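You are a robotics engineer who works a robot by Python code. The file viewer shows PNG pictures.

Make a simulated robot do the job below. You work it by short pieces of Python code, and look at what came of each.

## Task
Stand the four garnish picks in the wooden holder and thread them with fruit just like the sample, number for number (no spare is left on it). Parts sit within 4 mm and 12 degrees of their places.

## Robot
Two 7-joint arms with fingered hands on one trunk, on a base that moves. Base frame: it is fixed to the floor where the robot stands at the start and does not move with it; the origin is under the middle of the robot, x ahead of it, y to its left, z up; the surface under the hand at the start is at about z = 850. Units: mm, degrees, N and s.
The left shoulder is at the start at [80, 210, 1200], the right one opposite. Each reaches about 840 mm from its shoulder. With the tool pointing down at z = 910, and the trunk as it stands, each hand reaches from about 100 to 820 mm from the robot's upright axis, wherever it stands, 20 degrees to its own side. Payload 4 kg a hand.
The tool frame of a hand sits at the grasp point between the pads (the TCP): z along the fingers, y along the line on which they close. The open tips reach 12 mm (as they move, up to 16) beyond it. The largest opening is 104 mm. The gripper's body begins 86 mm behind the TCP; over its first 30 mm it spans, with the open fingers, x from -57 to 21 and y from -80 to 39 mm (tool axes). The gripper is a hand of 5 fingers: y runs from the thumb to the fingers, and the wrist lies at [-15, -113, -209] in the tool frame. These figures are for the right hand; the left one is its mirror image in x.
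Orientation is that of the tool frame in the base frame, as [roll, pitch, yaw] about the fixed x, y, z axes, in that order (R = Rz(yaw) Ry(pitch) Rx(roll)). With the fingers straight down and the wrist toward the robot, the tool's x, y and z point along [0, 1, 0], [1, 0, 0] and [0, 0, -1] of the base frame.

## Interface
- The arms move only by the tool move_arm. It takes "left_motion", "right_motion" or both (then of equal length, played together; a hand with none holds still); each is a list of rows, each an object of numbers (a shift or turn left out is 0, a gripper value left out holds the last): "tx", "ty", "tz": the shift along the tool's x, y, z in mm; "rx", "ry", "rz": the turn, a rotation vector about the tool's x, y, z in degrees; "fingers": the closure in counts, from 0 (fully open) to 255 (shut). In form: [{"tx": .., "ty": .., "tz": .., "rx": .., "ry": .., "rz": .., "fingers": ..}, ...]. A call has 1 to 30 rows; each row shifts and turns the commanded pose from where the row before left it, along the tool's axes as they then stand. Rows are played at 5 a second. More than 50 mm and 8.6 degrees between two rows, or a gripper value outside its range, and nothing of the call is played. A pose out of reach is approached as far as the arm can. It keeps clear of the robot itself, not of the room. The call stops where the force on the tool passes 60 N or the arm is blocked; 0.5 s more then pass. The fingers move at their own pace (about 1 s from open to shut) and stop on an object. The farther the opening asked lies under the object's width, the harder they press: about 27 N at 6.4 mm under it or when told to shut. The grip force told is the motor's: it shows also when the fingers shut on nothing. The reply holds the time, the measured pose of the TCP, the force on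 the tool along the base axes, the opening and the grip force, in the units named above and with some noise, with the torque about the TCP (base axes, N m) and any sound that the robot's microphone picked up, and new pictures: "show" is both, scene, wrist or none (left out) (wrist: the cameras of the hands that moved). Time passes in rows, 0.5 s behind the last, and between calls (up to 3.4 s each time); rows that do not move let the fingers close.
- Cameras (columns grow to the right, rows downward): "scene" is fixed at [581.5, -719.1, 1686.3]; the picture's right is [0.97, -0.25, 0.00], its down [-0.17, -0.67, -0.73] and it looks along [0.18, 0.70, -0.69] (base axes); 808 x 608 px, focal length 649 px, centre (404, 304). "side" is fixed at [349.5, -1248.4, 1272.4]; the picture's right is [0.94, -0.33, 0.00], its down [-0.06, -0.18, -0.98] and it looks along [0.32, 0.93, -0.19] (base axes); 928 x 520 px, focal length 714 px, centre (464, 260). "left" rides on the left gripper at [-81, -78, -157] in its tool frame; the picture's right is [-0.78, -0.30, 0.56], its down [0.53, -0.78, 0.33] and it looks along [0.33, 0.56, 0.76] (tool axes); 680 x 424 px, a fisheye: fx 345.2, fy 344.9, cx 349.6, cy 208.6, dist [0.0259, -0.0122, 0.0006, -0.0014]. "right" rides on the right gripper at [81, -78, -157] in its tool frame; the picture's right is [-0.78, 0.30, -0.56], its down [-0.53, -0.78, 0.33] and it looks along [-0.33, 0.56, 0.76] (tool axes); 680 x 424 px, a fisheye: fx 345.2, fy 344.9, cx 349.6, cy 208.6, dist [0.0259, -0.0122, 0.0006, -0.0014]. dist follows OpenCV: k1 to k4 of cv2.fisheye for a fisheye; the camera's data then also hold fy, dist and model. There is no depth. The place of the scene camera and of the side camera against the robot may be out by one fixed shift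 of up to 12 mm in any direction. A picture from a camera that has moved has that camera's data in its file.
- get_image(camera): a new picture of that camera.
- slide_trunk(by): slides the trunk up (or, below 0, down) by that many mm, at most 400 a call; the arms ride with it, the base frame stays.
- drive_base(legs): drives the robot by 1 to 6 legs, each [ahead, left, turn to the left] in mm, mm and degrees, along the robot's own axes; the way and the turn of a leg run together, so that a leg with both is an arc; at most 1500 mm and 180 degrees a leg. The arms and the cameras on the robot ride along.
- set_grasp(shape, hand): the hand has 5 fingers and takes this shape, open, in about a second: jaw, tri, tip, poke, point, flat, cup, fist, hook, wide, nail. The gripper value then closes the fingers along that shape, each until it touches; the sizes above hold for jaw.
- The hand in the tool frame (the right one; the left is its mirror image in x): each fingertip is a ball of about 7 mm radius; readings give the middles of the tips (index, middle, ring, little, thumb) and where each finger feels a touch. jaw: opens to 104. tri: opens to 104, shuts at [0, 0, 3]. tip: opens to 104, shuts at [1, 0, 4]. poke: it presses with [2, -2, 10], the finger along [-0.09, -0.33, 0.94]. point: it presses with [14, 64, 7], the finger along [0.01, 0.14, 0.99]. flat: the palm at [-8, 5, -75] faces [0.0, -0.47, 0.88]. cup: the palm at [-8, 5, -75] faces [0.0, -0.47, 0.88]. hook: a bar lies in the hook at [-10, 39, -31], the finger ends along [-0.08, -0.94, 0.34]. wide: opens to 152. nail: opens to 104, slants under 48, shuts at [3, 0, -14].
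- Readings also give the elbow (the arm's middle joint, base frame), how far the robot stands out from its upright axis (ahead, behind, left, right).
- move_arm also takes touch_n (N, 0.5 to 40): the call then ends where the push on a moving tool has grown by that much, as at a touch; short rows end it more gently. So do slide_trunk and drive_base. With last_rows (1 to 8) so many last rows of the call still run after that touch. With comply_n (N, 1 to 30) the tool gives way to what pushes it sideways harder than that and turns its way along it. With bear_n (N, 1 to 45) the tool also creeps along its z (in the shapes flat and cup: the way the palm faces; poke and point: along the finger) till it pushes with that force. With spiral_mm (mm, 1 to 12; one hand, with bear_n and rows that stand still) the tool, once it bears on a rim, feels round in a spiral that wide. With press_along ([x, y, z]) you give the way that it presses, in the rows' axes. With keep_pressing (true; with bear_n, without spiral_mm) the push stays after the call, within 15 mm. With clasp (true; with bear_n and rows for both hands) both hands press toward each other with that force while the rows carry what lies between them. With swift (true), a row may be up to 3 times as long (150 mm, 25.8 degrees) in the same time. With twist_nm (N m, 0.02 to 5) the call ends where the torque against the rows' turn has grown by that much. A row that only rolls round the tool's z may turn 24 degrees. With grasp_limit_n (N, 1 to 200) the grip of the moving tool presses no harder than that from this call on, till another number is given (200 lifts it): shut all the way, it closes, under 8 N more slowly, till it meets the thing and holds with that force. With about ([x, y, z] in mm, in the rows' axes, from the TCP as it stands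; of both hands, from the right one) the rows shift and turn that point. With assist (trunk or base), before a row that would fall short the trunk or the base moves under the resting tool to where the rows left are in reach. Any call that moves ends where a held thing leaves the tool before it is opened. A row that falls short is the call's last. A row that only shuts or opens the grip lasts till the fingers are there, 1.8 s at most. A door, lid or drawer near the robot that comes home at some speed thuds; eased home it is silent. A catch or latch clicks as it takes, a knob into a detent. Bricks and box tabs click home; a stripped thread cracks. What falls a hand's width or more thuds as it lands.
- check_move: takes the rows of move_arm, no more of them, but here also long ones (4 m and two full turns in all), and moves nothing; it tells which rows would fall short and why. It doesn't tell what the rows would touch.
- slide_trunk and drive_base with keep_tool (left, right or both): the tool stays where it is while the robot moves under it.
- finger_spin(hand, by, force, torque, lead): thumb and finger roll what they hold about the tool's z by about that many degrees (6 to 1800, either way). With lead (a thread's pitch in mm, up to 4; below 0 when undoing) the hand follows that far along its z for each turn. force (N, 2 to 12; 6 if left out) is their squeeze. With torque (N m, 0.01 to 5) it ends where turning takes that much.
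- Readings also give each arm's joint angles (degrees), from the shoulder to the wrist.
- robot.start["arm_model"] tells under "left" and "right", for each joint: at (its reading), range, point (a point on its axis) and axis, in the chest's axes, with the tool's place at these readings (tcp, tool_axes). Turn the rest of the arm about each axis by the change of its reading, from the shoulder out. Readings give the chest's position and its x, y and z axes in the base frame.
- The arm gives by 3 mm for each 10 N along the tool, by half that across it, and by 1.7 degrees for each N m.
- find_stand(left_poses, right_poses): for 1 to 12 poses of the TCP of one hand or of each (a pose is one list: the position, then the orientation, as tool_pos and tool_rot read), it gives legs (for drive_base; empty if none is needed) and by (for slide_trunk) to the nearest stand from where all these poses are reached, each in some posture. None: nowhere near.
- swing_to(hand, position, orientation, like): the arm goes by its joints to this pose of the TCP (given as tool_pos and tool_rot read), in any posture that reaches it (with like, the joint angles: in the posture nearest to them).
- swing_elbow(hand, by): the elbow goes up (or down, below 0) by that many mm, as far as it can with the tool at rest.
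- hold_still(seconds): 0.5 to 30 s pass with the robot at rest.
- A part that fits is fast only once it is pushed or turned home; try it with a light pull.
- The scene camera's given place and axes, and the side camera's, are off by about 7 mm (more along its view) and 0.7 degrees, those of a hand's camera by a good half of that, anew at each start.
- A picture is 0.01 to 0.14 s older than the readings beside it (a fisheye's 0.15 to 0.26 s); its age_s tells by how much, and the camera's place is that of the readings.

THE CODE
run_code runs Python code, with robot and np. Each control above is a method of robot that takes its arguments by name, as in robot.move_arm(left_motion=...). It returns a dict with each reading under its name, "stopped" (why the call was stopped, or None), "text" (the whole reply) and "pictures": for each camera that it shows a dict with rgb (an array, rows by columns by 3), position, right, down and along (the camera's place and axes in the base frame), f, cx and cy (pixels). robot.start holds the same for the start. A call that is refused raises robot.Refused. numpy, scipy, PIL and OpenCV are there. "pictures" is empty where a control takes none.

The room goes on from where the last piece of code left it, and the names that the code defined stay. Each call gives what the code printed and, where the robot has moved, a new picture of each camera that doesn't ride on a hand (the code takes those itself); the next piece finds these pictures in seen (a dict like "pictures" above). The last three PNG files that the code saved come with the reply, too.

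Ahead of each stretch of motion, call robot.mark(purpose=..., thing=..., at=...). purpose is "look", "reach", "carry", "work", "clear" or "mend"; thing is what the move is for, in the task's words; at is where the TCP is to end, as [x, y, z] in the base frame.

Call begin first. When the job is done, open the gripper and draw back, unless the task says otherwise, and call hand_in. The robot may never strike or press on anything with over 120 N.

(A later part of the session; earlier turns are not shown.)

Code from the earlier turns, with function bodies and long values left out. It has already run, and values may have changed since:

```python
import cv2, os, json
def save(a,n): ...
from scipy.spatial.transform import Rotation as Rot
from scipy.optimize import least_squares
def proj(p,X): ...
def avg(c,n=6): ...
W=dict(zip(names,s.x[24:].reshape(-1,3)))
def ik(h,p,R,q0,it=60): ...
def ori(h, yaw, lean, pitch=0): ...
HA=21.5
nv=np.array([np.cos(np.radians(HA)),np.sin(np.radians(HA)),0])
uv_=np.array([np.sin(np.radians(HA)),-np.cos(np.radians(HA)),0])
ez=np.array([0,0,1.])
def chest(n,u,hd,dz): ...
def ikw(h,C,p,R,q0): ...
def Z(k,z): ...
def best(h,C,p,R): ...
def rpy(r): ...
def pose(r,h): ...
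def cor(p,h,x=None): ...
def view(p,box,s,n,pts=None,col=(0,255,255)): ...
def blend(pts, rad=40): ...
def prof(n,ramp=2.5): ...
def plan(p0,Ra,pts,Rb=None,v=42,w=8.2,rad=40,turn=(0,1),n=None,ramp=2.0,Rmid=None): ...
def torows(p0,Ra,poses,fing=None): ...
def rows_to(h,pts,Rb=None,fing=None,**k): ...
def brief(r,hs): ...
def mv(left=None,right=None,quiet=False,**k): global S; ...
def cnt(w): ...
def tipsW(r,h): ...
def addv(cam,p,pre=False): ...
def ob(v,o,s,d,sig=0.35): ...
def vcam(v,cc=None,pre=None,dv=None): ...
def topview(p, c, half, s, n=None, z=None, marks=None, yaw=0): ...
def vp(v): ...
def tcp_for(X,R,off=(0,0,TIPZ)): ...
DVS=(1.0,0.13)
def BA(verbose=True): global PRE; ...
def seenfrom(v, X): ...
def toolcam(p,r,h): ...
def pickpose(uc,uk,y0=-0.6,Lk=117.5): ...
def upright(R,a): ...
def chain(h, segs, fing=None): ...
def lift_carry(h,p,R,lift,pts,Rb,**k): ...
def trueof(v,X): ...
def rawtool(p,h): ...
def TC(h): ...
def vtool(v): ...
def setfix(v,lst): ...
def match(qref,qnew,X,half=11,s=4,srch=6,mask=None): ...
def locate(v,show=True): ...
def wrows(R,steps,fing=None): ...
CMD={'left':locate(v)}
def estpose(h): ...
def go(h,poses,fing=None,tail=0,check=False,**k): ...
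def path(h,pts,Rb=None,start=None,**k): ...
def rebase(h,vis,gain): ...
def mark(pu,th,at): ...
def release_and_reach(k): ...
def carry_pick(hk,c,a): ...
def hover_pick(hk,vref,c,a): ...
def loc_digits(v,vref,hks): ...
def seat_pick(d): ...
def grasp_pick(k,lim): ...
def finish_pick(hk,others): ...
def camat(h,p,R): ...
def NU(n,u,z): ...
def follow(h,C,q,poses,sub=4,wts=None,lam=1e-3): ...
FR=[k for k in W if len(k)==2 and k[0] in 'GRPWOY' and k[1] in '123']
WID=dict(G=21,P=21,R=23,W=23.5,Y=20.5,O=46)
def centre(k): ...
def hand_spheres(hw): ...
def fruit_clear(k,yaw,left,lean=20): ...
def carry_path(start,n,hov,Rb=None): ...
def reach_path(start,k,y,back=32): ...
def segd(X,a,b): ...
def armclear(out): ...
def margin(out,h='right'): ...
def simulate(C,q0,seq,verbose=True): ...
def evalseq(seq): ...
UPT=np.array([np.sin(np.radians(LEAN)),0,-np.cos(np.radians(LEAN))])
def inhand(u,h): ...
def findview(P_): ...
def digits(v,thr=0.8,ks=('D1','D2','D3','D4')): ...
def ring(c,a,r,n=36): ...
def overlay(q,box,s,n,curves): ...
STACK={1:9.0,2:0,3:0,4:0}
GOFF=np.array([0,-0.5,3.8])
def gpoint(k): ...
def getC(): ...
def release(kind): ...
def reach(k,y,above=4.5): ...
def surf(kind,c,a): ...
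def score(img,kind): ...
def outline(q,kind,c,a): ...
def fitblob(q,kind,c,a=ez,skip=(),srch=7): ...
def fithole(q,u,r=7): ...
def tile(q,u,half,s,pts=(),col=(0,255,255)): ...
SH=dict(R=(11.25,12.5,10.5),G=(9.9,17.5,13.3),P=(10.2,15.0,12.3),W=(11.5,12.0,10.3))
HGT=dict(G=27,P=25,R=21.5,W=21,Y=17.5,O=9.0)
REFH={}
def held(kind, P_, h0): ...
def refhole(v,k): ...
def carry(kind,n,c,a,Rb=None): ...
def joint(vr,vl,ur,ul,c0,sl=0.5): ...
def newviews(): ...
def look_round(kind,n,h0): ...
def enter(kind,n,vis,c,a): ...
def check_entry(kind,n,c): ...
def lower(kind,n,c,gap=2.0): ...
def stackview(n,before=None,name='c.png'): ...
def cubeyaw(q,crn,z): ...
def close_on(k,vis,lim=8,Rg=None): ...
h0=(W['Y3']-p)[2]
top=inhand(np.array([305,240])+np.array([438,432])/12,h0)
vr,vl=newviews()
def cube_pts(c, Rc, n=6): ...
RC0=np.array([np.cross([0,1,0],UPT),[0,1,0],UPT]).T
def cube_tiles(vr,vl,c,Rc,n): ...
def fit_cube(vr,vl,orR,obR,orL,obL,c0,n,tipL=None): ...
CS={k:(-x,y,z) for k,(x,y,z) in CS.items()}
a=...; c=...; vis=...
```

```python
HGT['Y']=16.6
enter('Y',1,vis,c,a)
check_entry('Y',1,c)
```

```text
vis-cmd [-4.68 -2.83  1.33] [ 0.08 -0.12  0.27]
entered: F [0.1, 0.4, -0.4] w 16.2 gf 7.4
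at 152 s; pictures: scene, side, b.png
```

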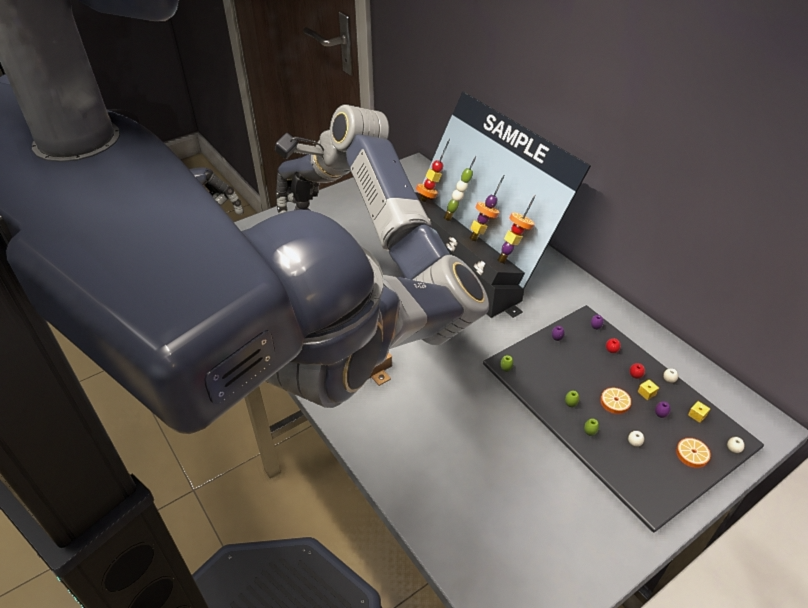

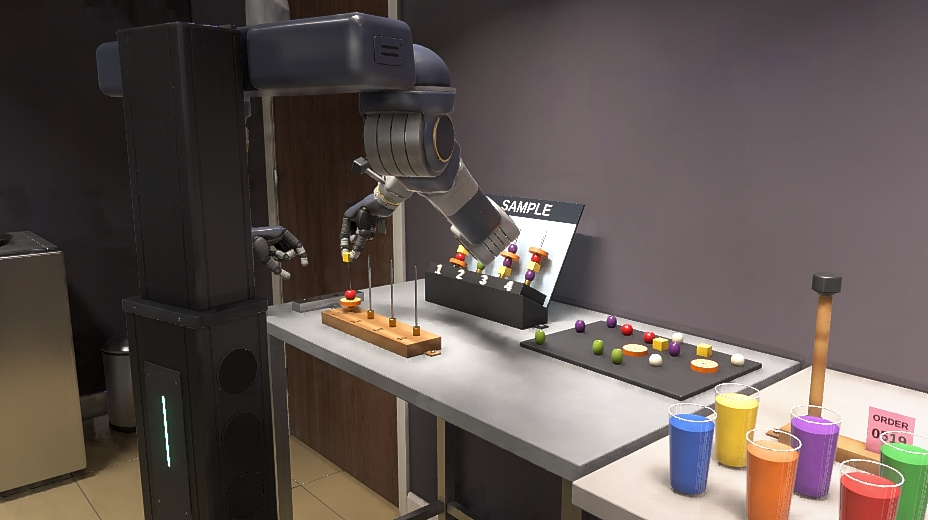

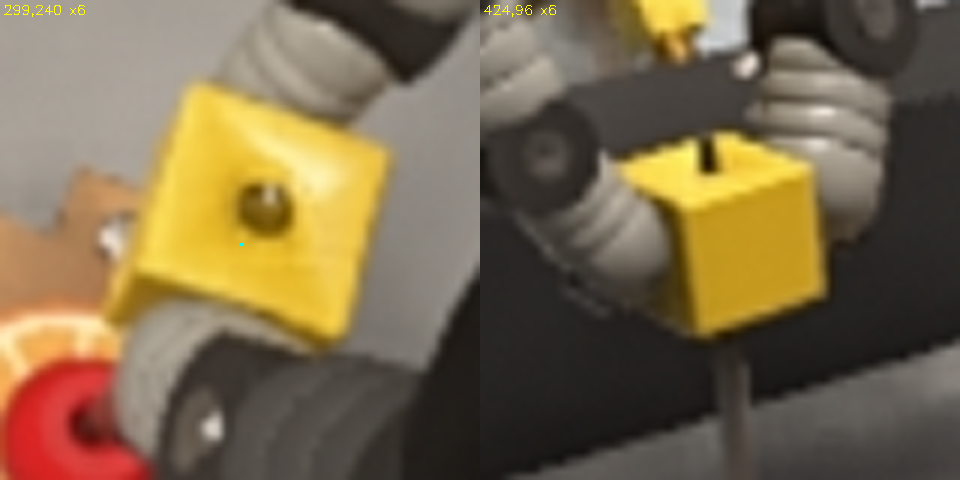

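```python
ONTRAY=[k for k in FR if k not in ('O1','R1','Y3')]
HANDPOLY=np.array([(330,225),(352,195),(385,170),(425,140),(470,140),(680,270),(680,424),(470,424),(455,350),(380,385),(310,360),(298,320),(315,298),(360,300),(368,262)],np.float32)
def tray_look(k,skipk=()):
    v=addv('right',avg('right',4)); q=vp(v); rep={}
    # first the target, to take out the pose error
    tl=[]
    for rnd in range(2):
        q=vp(v)
        for j in ONTRAY:
            if j in skipk or (j[0]=='Y' and j==k and rnd==0 and False): continue
            u0=proj(q,W[j]); rad=345*WID[j[0]]/2/np.linalg.norm(W[j]-q['position']) if j[0] in SH else 10
            if not(rad+8<u0[0]<672-rad and rad+8<u0[1]<416-rad): continue
            if j!=k and cv2.pointPolygonTest(HANDPOLY,(float(u0[0]),float(u0[1])),True)>-rad-3: continue
            if j[0] in SH:
                u,inf=fitblob(q,j[0],W[j],skip=[(85,140)] if j==k else (),srch=8 if rnd==0 else 3)
                if inf['res']<0.45 and abs(inf['ds'])<2.2: v['obs'][j]=(u,0.3); rep[j]=(inf['ds'],inf['res'])
                else: v['obs'].pop(j,None); rep[j]=('bad',inf['ds'],inf['res'])
            elif rnd==1:
                try:
                    u=fithole(q,u0,r=int(round(345*5/np.linalg.norm(W[j]-q['position']))))
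                    if np.linalg.norm(u-u0)<2.5 and j[0]=='O': v['obs'][j]=(u,0.8)
                except Exception as ex: pass
        if v['obs']: locate(v,rnd==1)
    print({j:[float(x) if not isinstance(x,str) else x for x in r] for j,r in rep.items() if r[0]=='bad' or j==k})
    q=vp(v); p,R=vtool(v); print('target in tool',R.T@(gpoint(k)-p)-GOFF)
    a=view(q,(130,40,490,424),2,None,{j:W[j] for j in ONTRAY})
    return v,a
b4=lower('Y',1,c,1.2)
release('Y')
g,Rg=reach('R3',20)
stackview(1,b4)
v,im=tray_look('R3'); save(im,'a.png')
```

```text
lowered: F [-0.7, -0.4, 1.5] gf 8.0 [603.2, 237.1, 936.8]
released: w 32.9 gf 0.0
rows 20 arm clear 113 margin 26 elbow z 972
at [1105.8, -127.8, 878.6] q [52.7, 37.3, -38.6, 69.8, 40.3, -61.8, 4.1] F [0.3, -0.1, 0.0] w 32.4
dv [-0.25 -0.09  0.28 -0.03  0.09 -0.01] {'P1': 0.4, 'P2': 0.4, 'R2': 0.2, 'R3': 0.2}
{'R3': [-0.16, 0.12]}
target in tool [-2.14 -2.49  3.97]
at 160 s; pictures: scene, side, c.png, a.png
```

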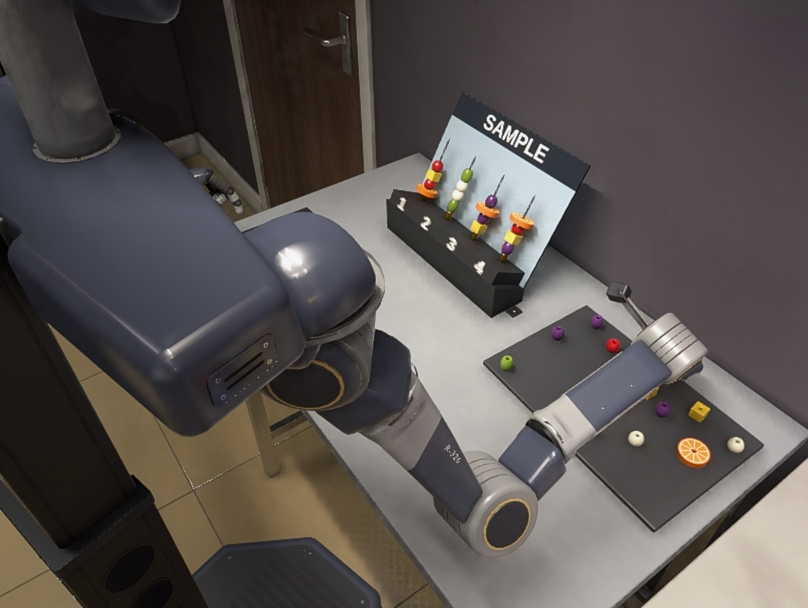

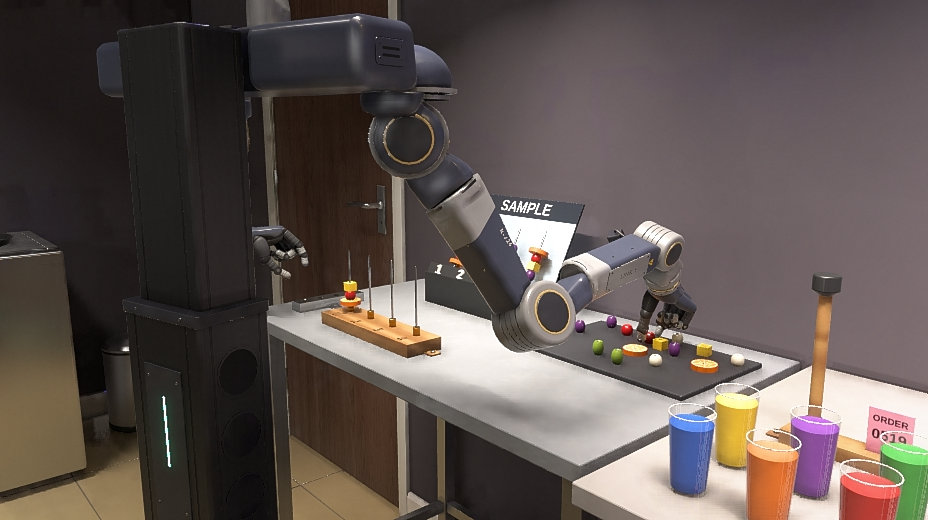

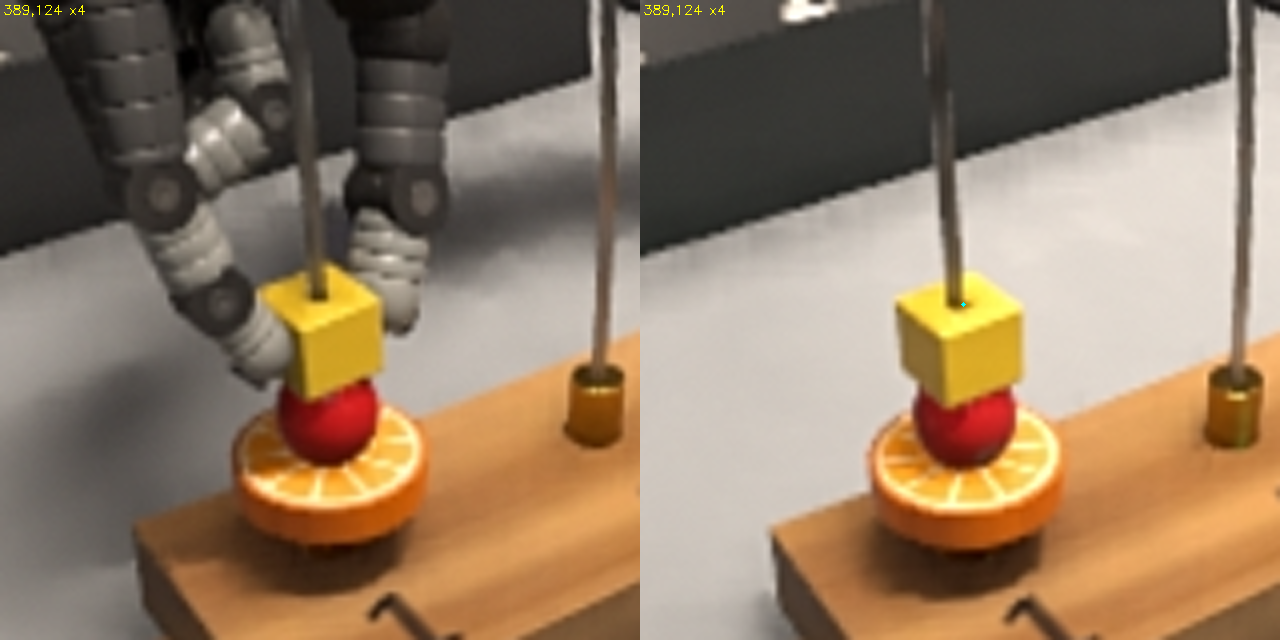

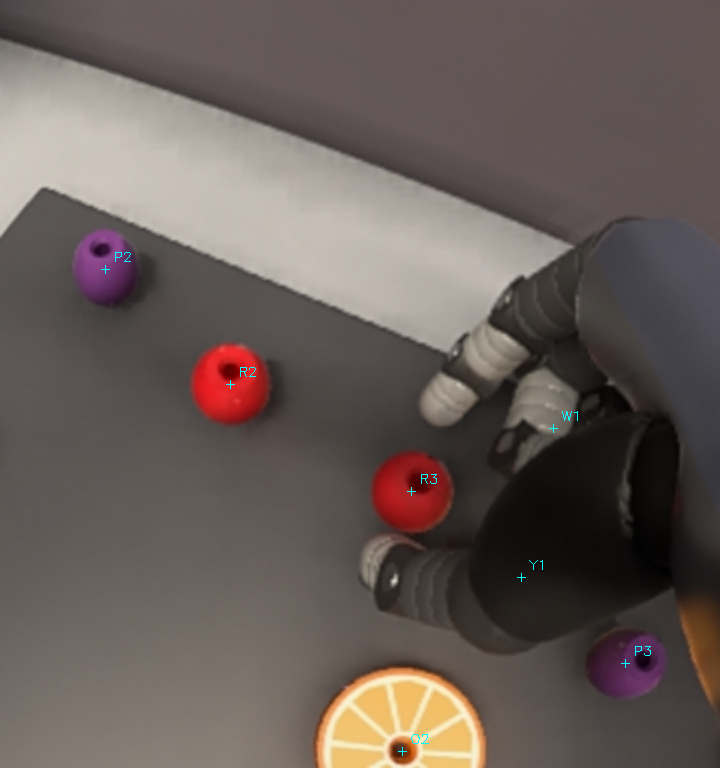

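```python
import inspect
print(ONTRAY, STACK)
print(vtool(v), CMD['right'][0])
save(im,'a.png')
```

```text
['G1', 'G2', 'G3', 'O2', 'O3', 'P1', 'P2', 'P3', 'R2', 'R3', 'W1', 'W2', 'W3', 'Y1', 'Y2'] {1: 47.1, 2: 0, 3: 0, 4: 0}
(array([1105.91, -127.57,  879.03]), array([[-0.32,  0.94, -0.12],
       [ 0.88,  0.34,  0.32],
       [ 0.34,  0.  , -0.94]])) [1103.81 -129.04  879.06]
at 160 s; pictures: a.png
```

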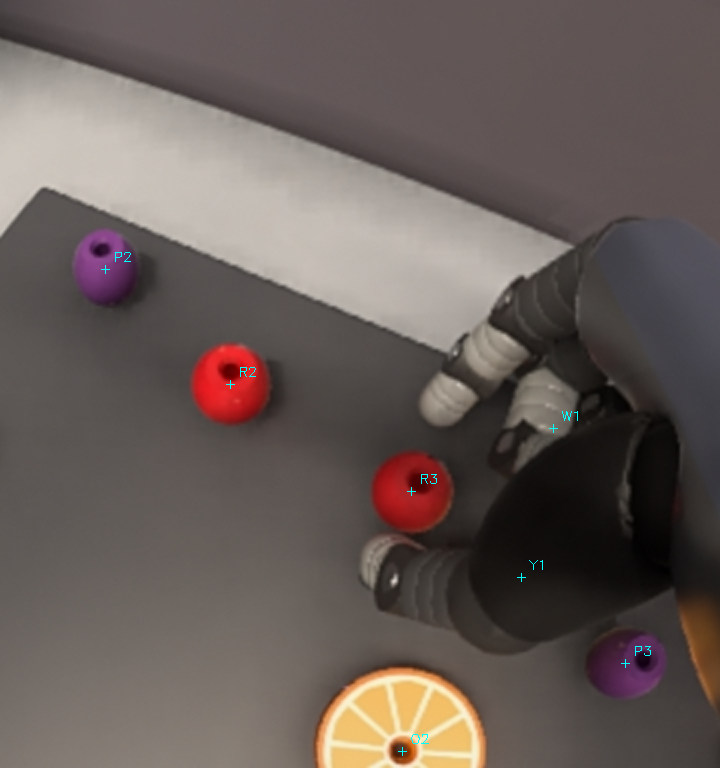

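```python
close_on('R3',vtool(v))
h0=(W['R3']-CMD['right'][0])[2]; print('h0',h0)
c,a,t1=held('R',avg('right',4),h0); ONTRAY.remove('R3'); save(t1,'a.png')
```

```text
vis-cmd [ 2.1   1.48 -0.03] [-0.05 -0.13  0.04]
grip w 17.3 gf 8.1 touch [[-0.6, 9.9, 4.0], None, None, None, [1.1, -11.3, 4.6]] F [0.2, 0.8, 0.2]
h0 -3.272281762776174
held c [-0.65 -0.63  3.25] tilt 5.1 a [ 0.32  0.09 -0.94] ds -0.44 res 0.18
at 162 s; pictures: scene, side, a.png
```

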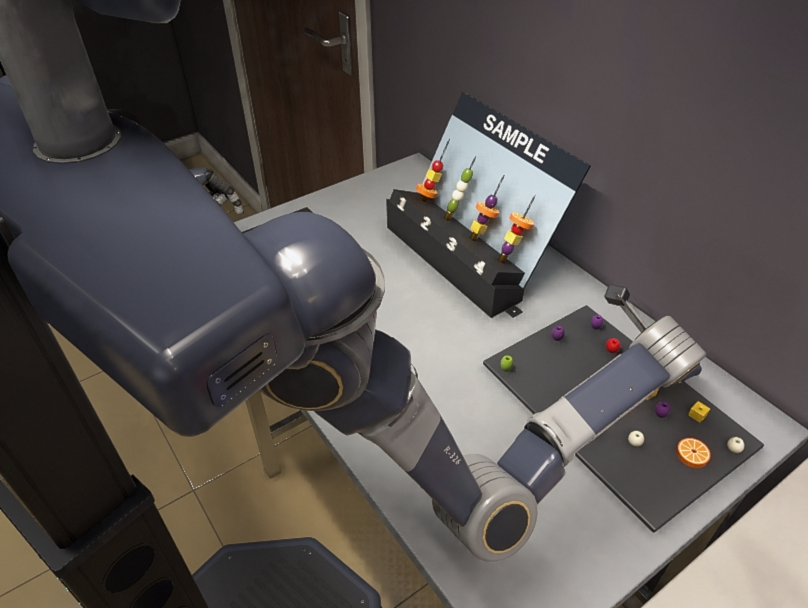

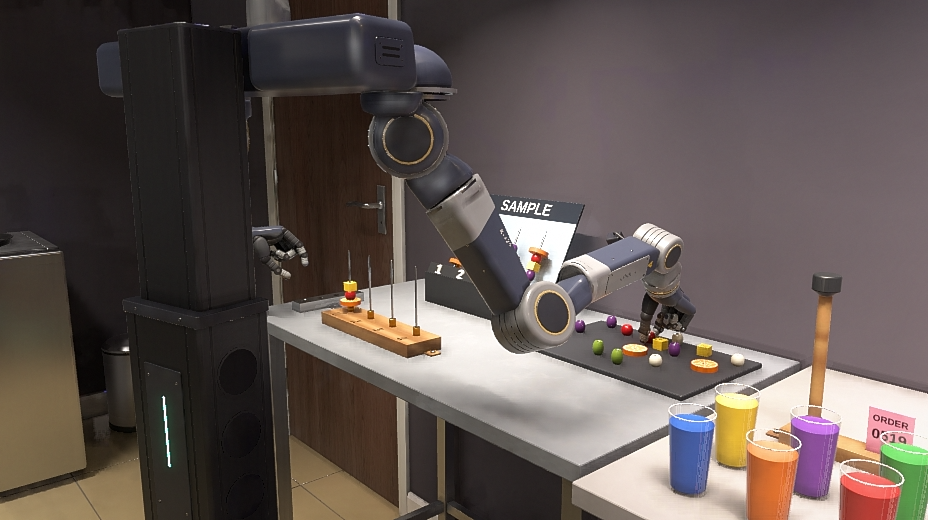

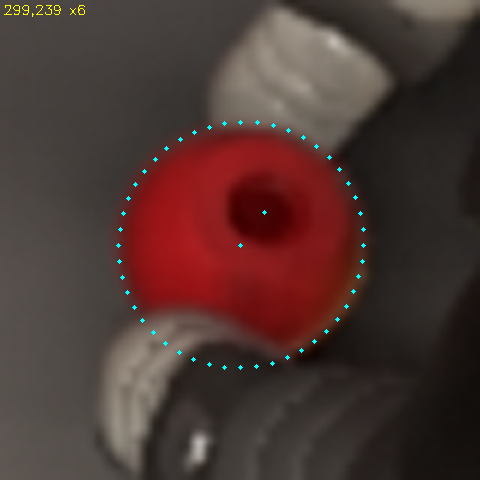

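```python
carry('R',1,c,a)
vis,c,a=look_round('R',1,h0)
```

```text
rows 20 arm clear 119 margin 32
at [599.0, 237.3, 1030.4] w 16.8 gf 8.4 q [-12.8, 63.6, -50.8, 67.4, 71.6, -76.6, -3.8]
{'D1': 0.91, 'D2': 0.97} {'D1': 0.94, 'D2': 0.9, 'D3': 0.81, 'D4': 0.74}
held c [-0.78  0.2   3.2 ] tilt 2.2 a [ 0.31  0.01 -0.95] ds -0.95 res 0.21
joint max res 0.8 dvR [ 0.09 -0.21 -0.6 ]
bottom-tip [-3.16  2.6   7.04] c [-1.1   0.5   3.83] left ds/res -0.54 0.18
at 166 s; pictures: scene, side, a.png
```

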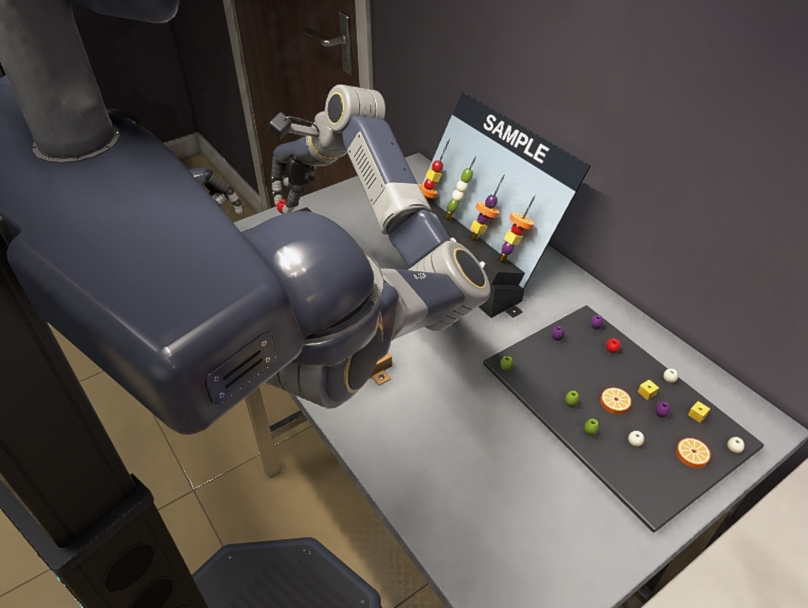

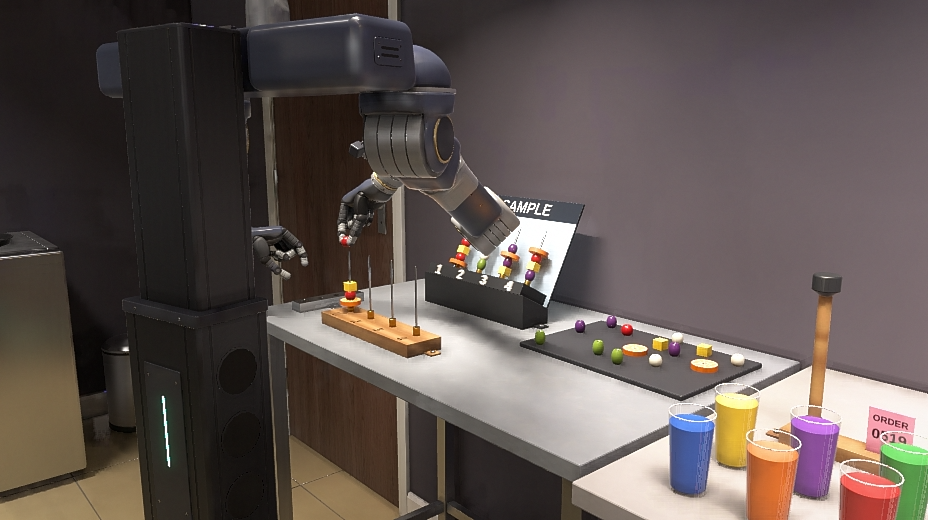

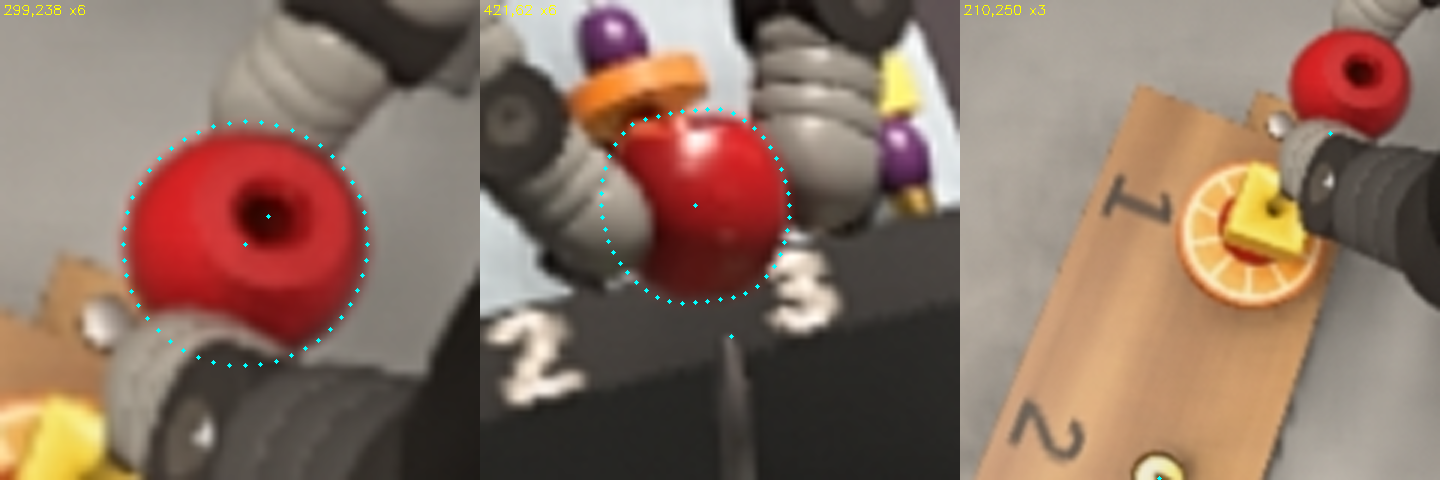

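```python
enter('R',1,vis,c,a)
d=check_entry('R',1,c)
```

```text
vis-cmd [-2.49  0.82  0.78] [-0.21 -0.03 -0.17]
entered: F [-0.4, 0.1, -0.3] w 15.9 gf 7.8
moved in hand px 0.2 0.14
at 169 s; pictures: scene, side, b.png
```

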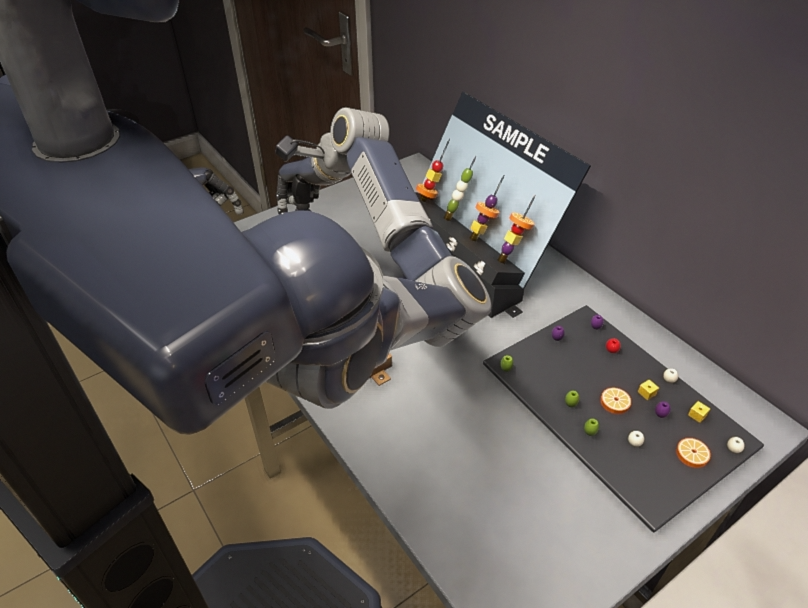

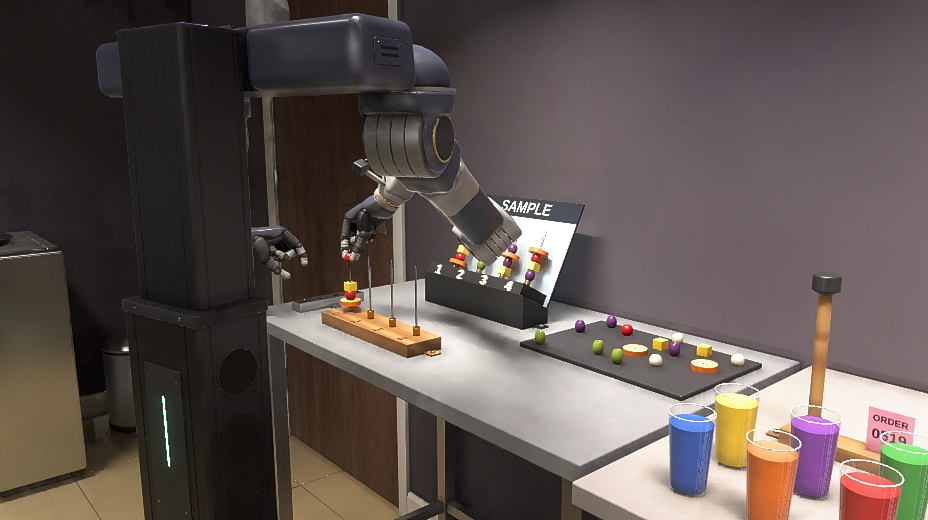

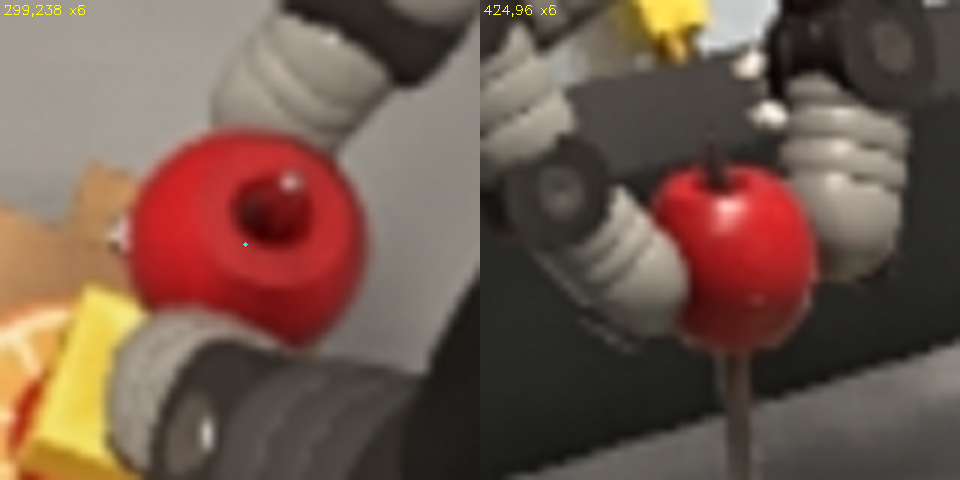

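```python
b4=lower('R',1,c,2.0)
release('R')
g,Rg=reach('G1',60)
stackview(1,b4)
v,im=tray_look('G1'); save(im,'a.png')
```

```text
lowered: F [1.0, -0.9, 1.1] gf 8.1 [603.3, 234.1, 955.5]
released: w 35.3 gf 0.0
rows 16 arm clear 124 margin 23 elbow z 969
at [911.6, -66.6, 880.0] q [59.7, 22.8, -49.8, 92.3, 51.2, -81.3, -21.1] F [0.2, 0.0, 0.9] w 34.1
dv [-0.47  0.98  0.14  0.05  0.02  0.02] {'G1': 0.1}
{'G1': [-0.53, 0.23]}
target in tool [ 1.75 -1.06  3.93]
at 176 s; pictures: scene, side, c.png, a.png
```

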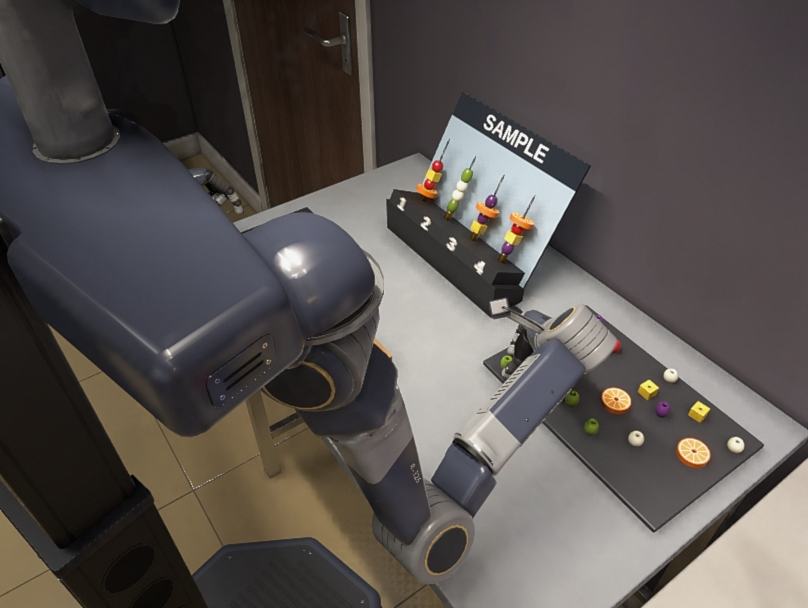

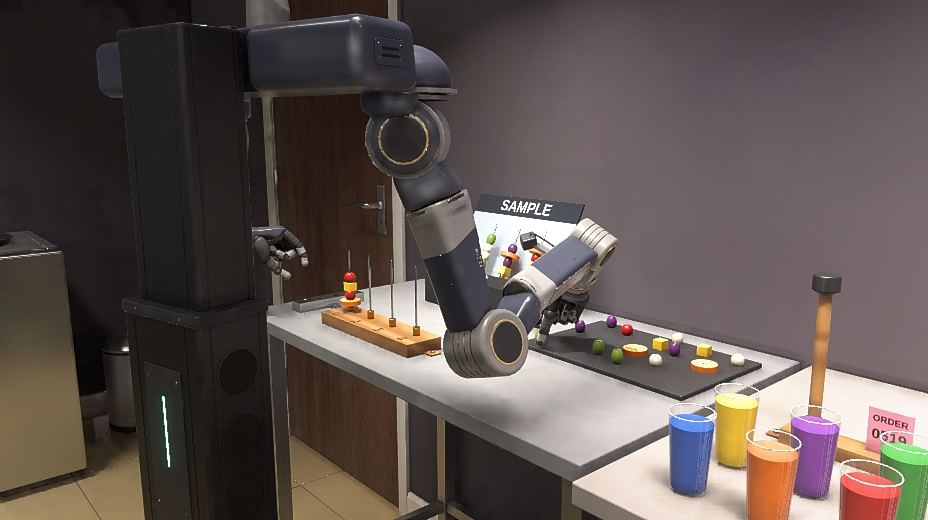

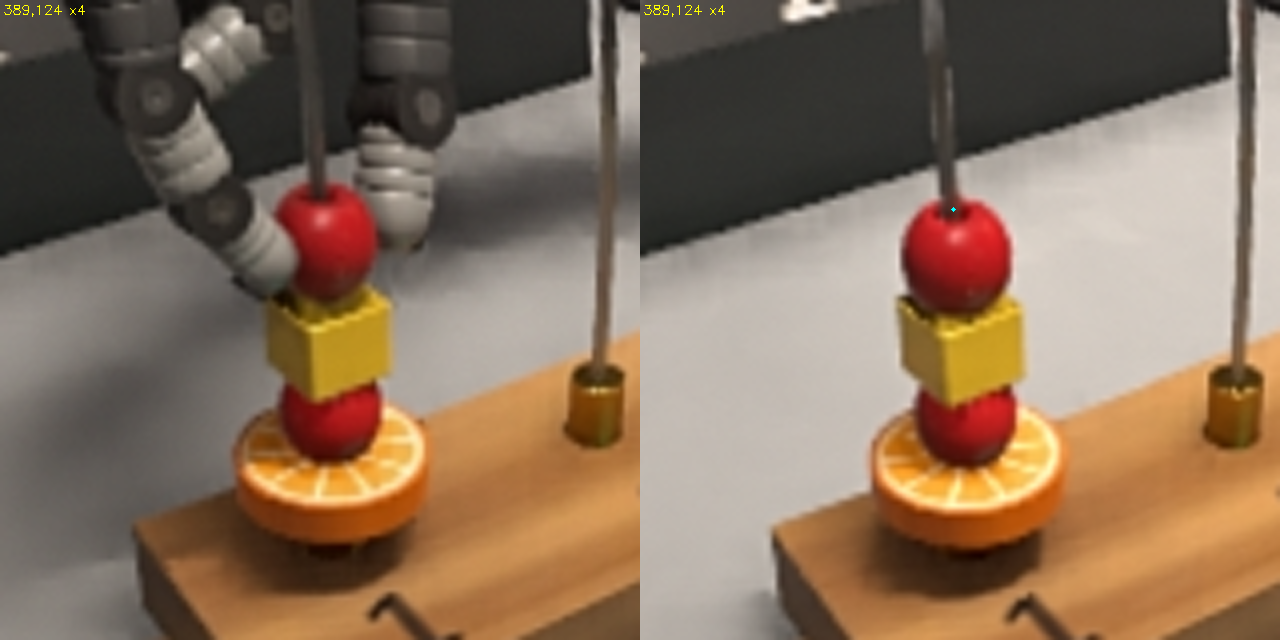

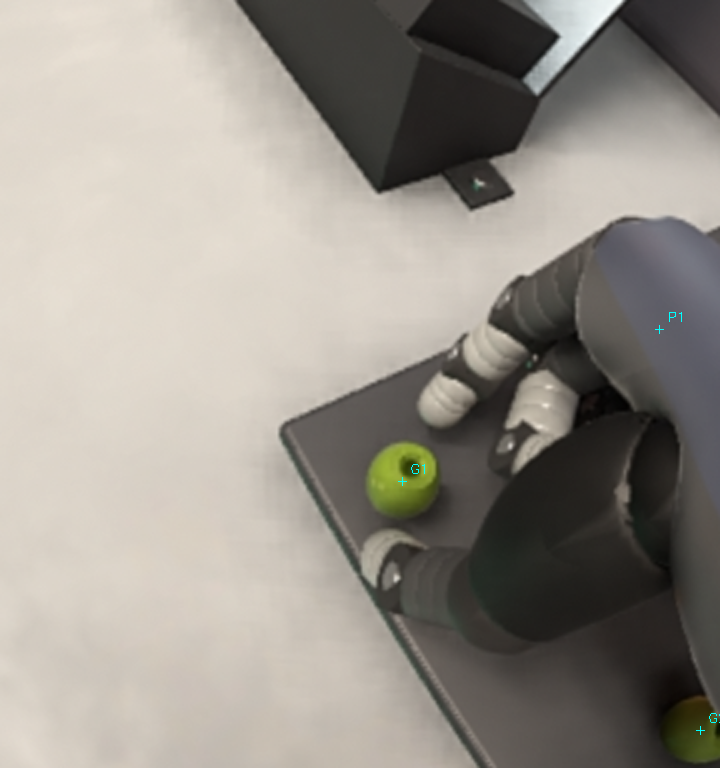

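```python
REFH['G']=refhole(v,'G1')
close_on('G1',vtool(v))
h0=(W['G1']-CMD['right'][0])[2]; print('h0',h0)
c,a,t1=held('G',avg('right',4),h0); ONTRAY.remove('G1'); save(t1,'a.png')
```

```text
hole height 11.2 side [-0.46 -0.31]
vis-cmd [ 3.13 -0.57 -1.42] [0.07 0.11 0.14]
grip w 17.5 gf 7.5 touch [[-0.8, 9.3, 3.5], None, None, None, [0.8, -9.8, 4.0]] F [0.7, -0.4, 0.3]
h0 -3.269353987426598
held c [-0.18 -0.31  3.41] tilt 2.1 a [ 0.31 -0.01 -0.95] ds -0.64 res 0.24
at 178 s; pictures: scene, side, a.png
```

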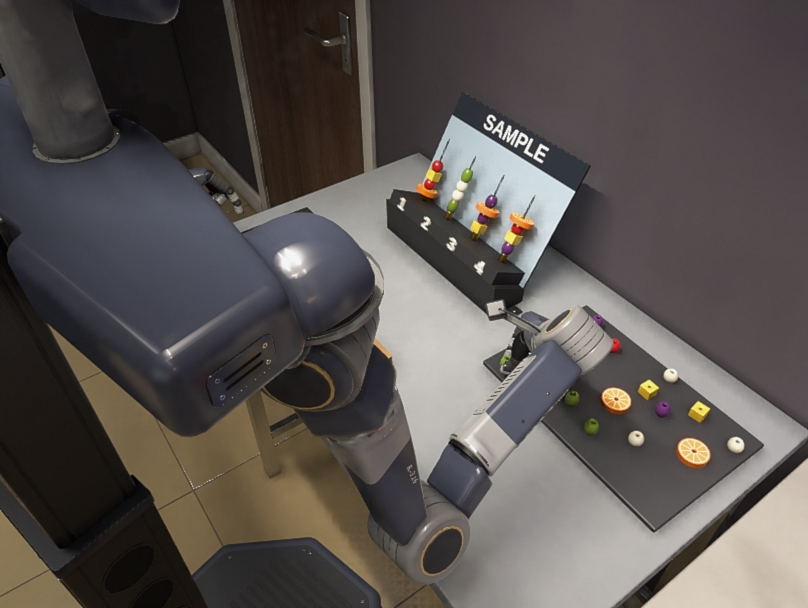

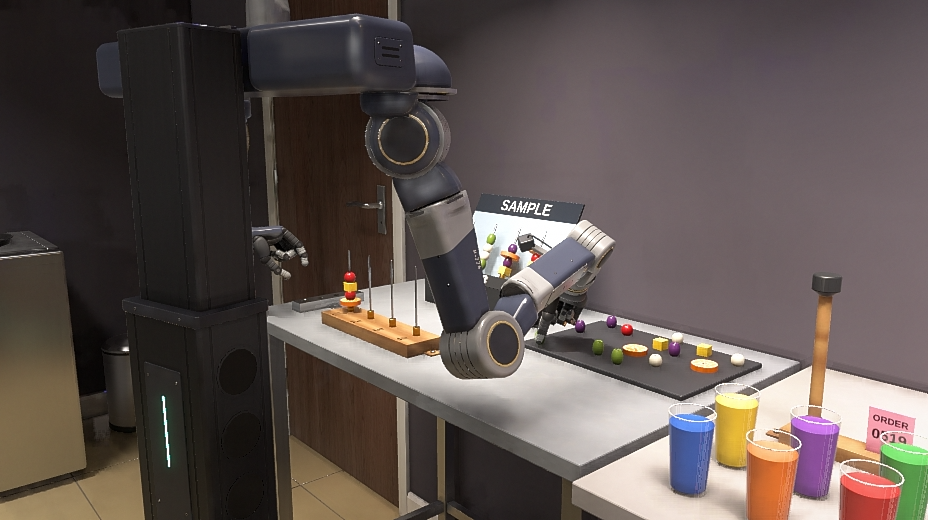

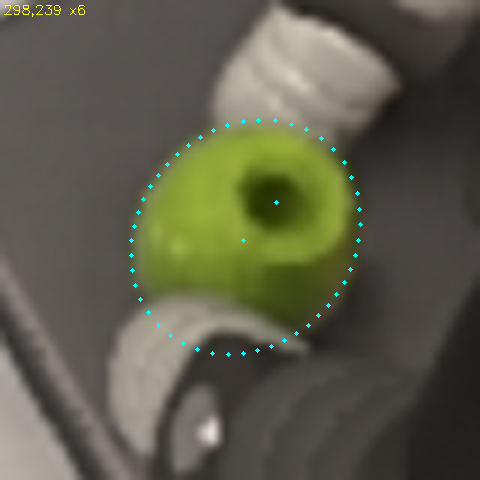

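```python
print('G1 n,u',W['G1']@nv,W['G1']@uv_,'K2',W['K2']@nv,W['K2']@uv_,'K4',W['K4']@nv,W['K4']@uv_)
carry('G',2,c,a)
vis,c,a=look_round('G',2,h0)
```

```text
G1 n,u 818.7188655783282 392.37631482335405 K2 645.397282224833 80.45110018657311 K4 645.9087913322599 236.6797012782879
rows 15 arm clear 101 margin 25
at [630.4, 163.2, 1032.0] w 17.5 gf 8.0 q [1.0, 56.6, -52.4, 85.0, 72.0, -82.9, -2.1]
{'D1': 0.88, 'D2': 0.96, 'D3': 0.97} {'D1': 0.95, 'D2': 0.89, 'D3': 0.8, 'D4': 0.73}
held c [-0.28 -0.06  3.38] tilt 0.9 a [ 0.33  0.01 -0.94] ds -0.54 res 0.2
joint max res 0.9 dvR [-0.8   0.81 -0.74]
bottom-tip [-1.44  1.02  7.07] c [-0.69  0.33  4.16] left ds/res -0.83 0.23
at 182 s; pictures: scene, side, a.png
```

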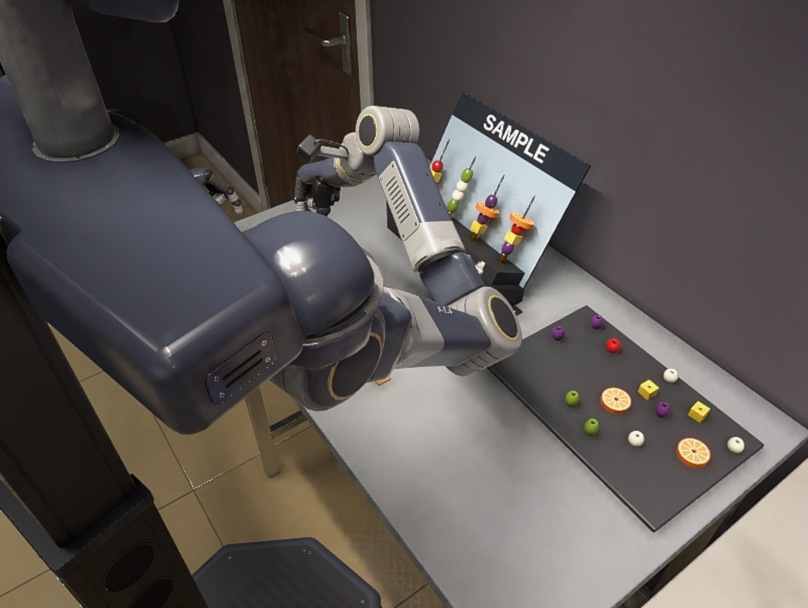

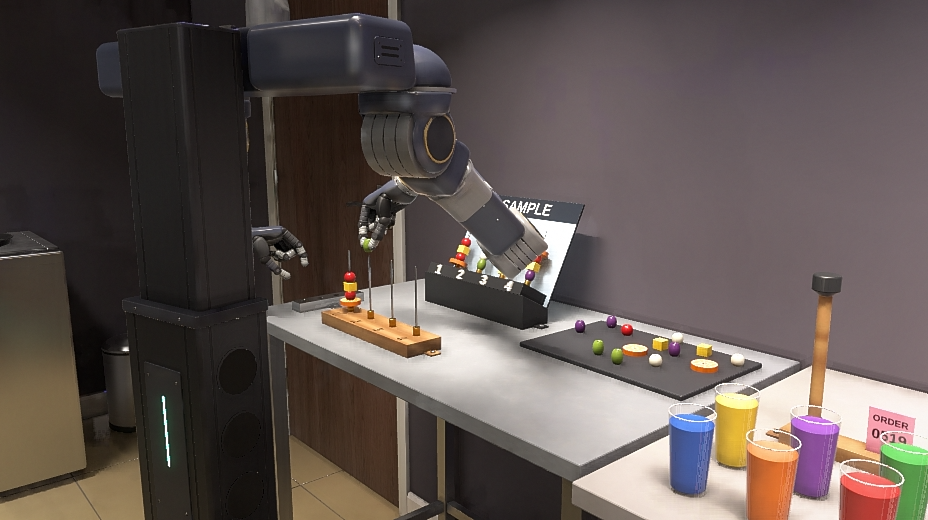

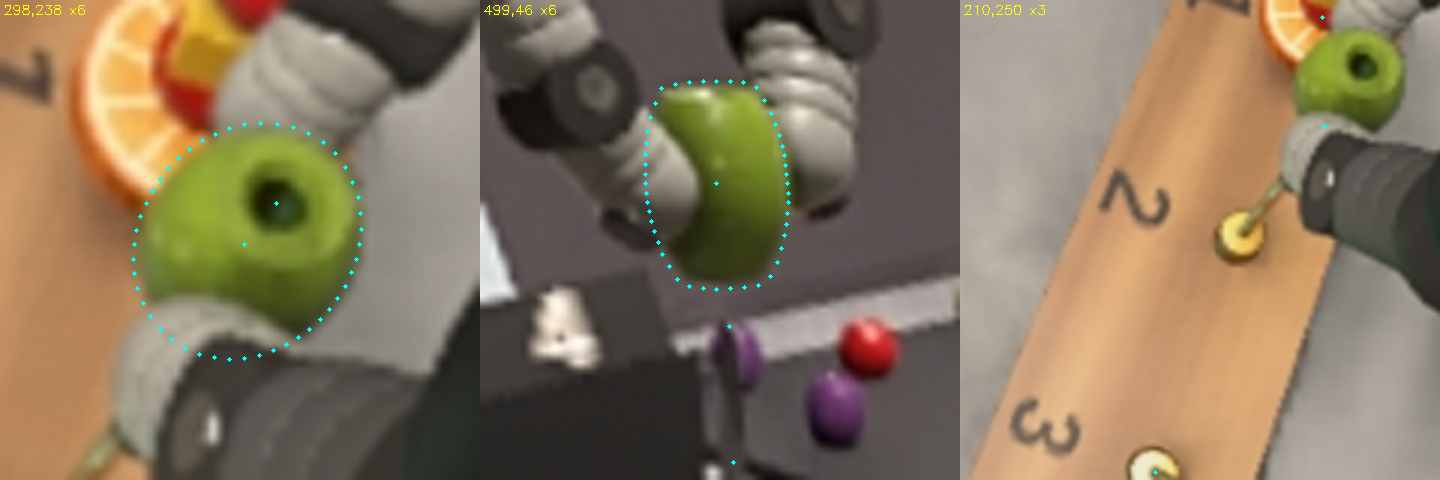

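```python
enter('G',2,vis,c,a)
d=check_entry('G',2,c)
```

```text
vis-cmd [-1.78  0.4   0.95] [ 0.26  0.03 -0.07]
entered: F [0.5, 0.5, 0.7] w 17.5 gf 8.2
moved in hand px 0.2 0.08
at 184 s; pictures: scene, side, b.png
```

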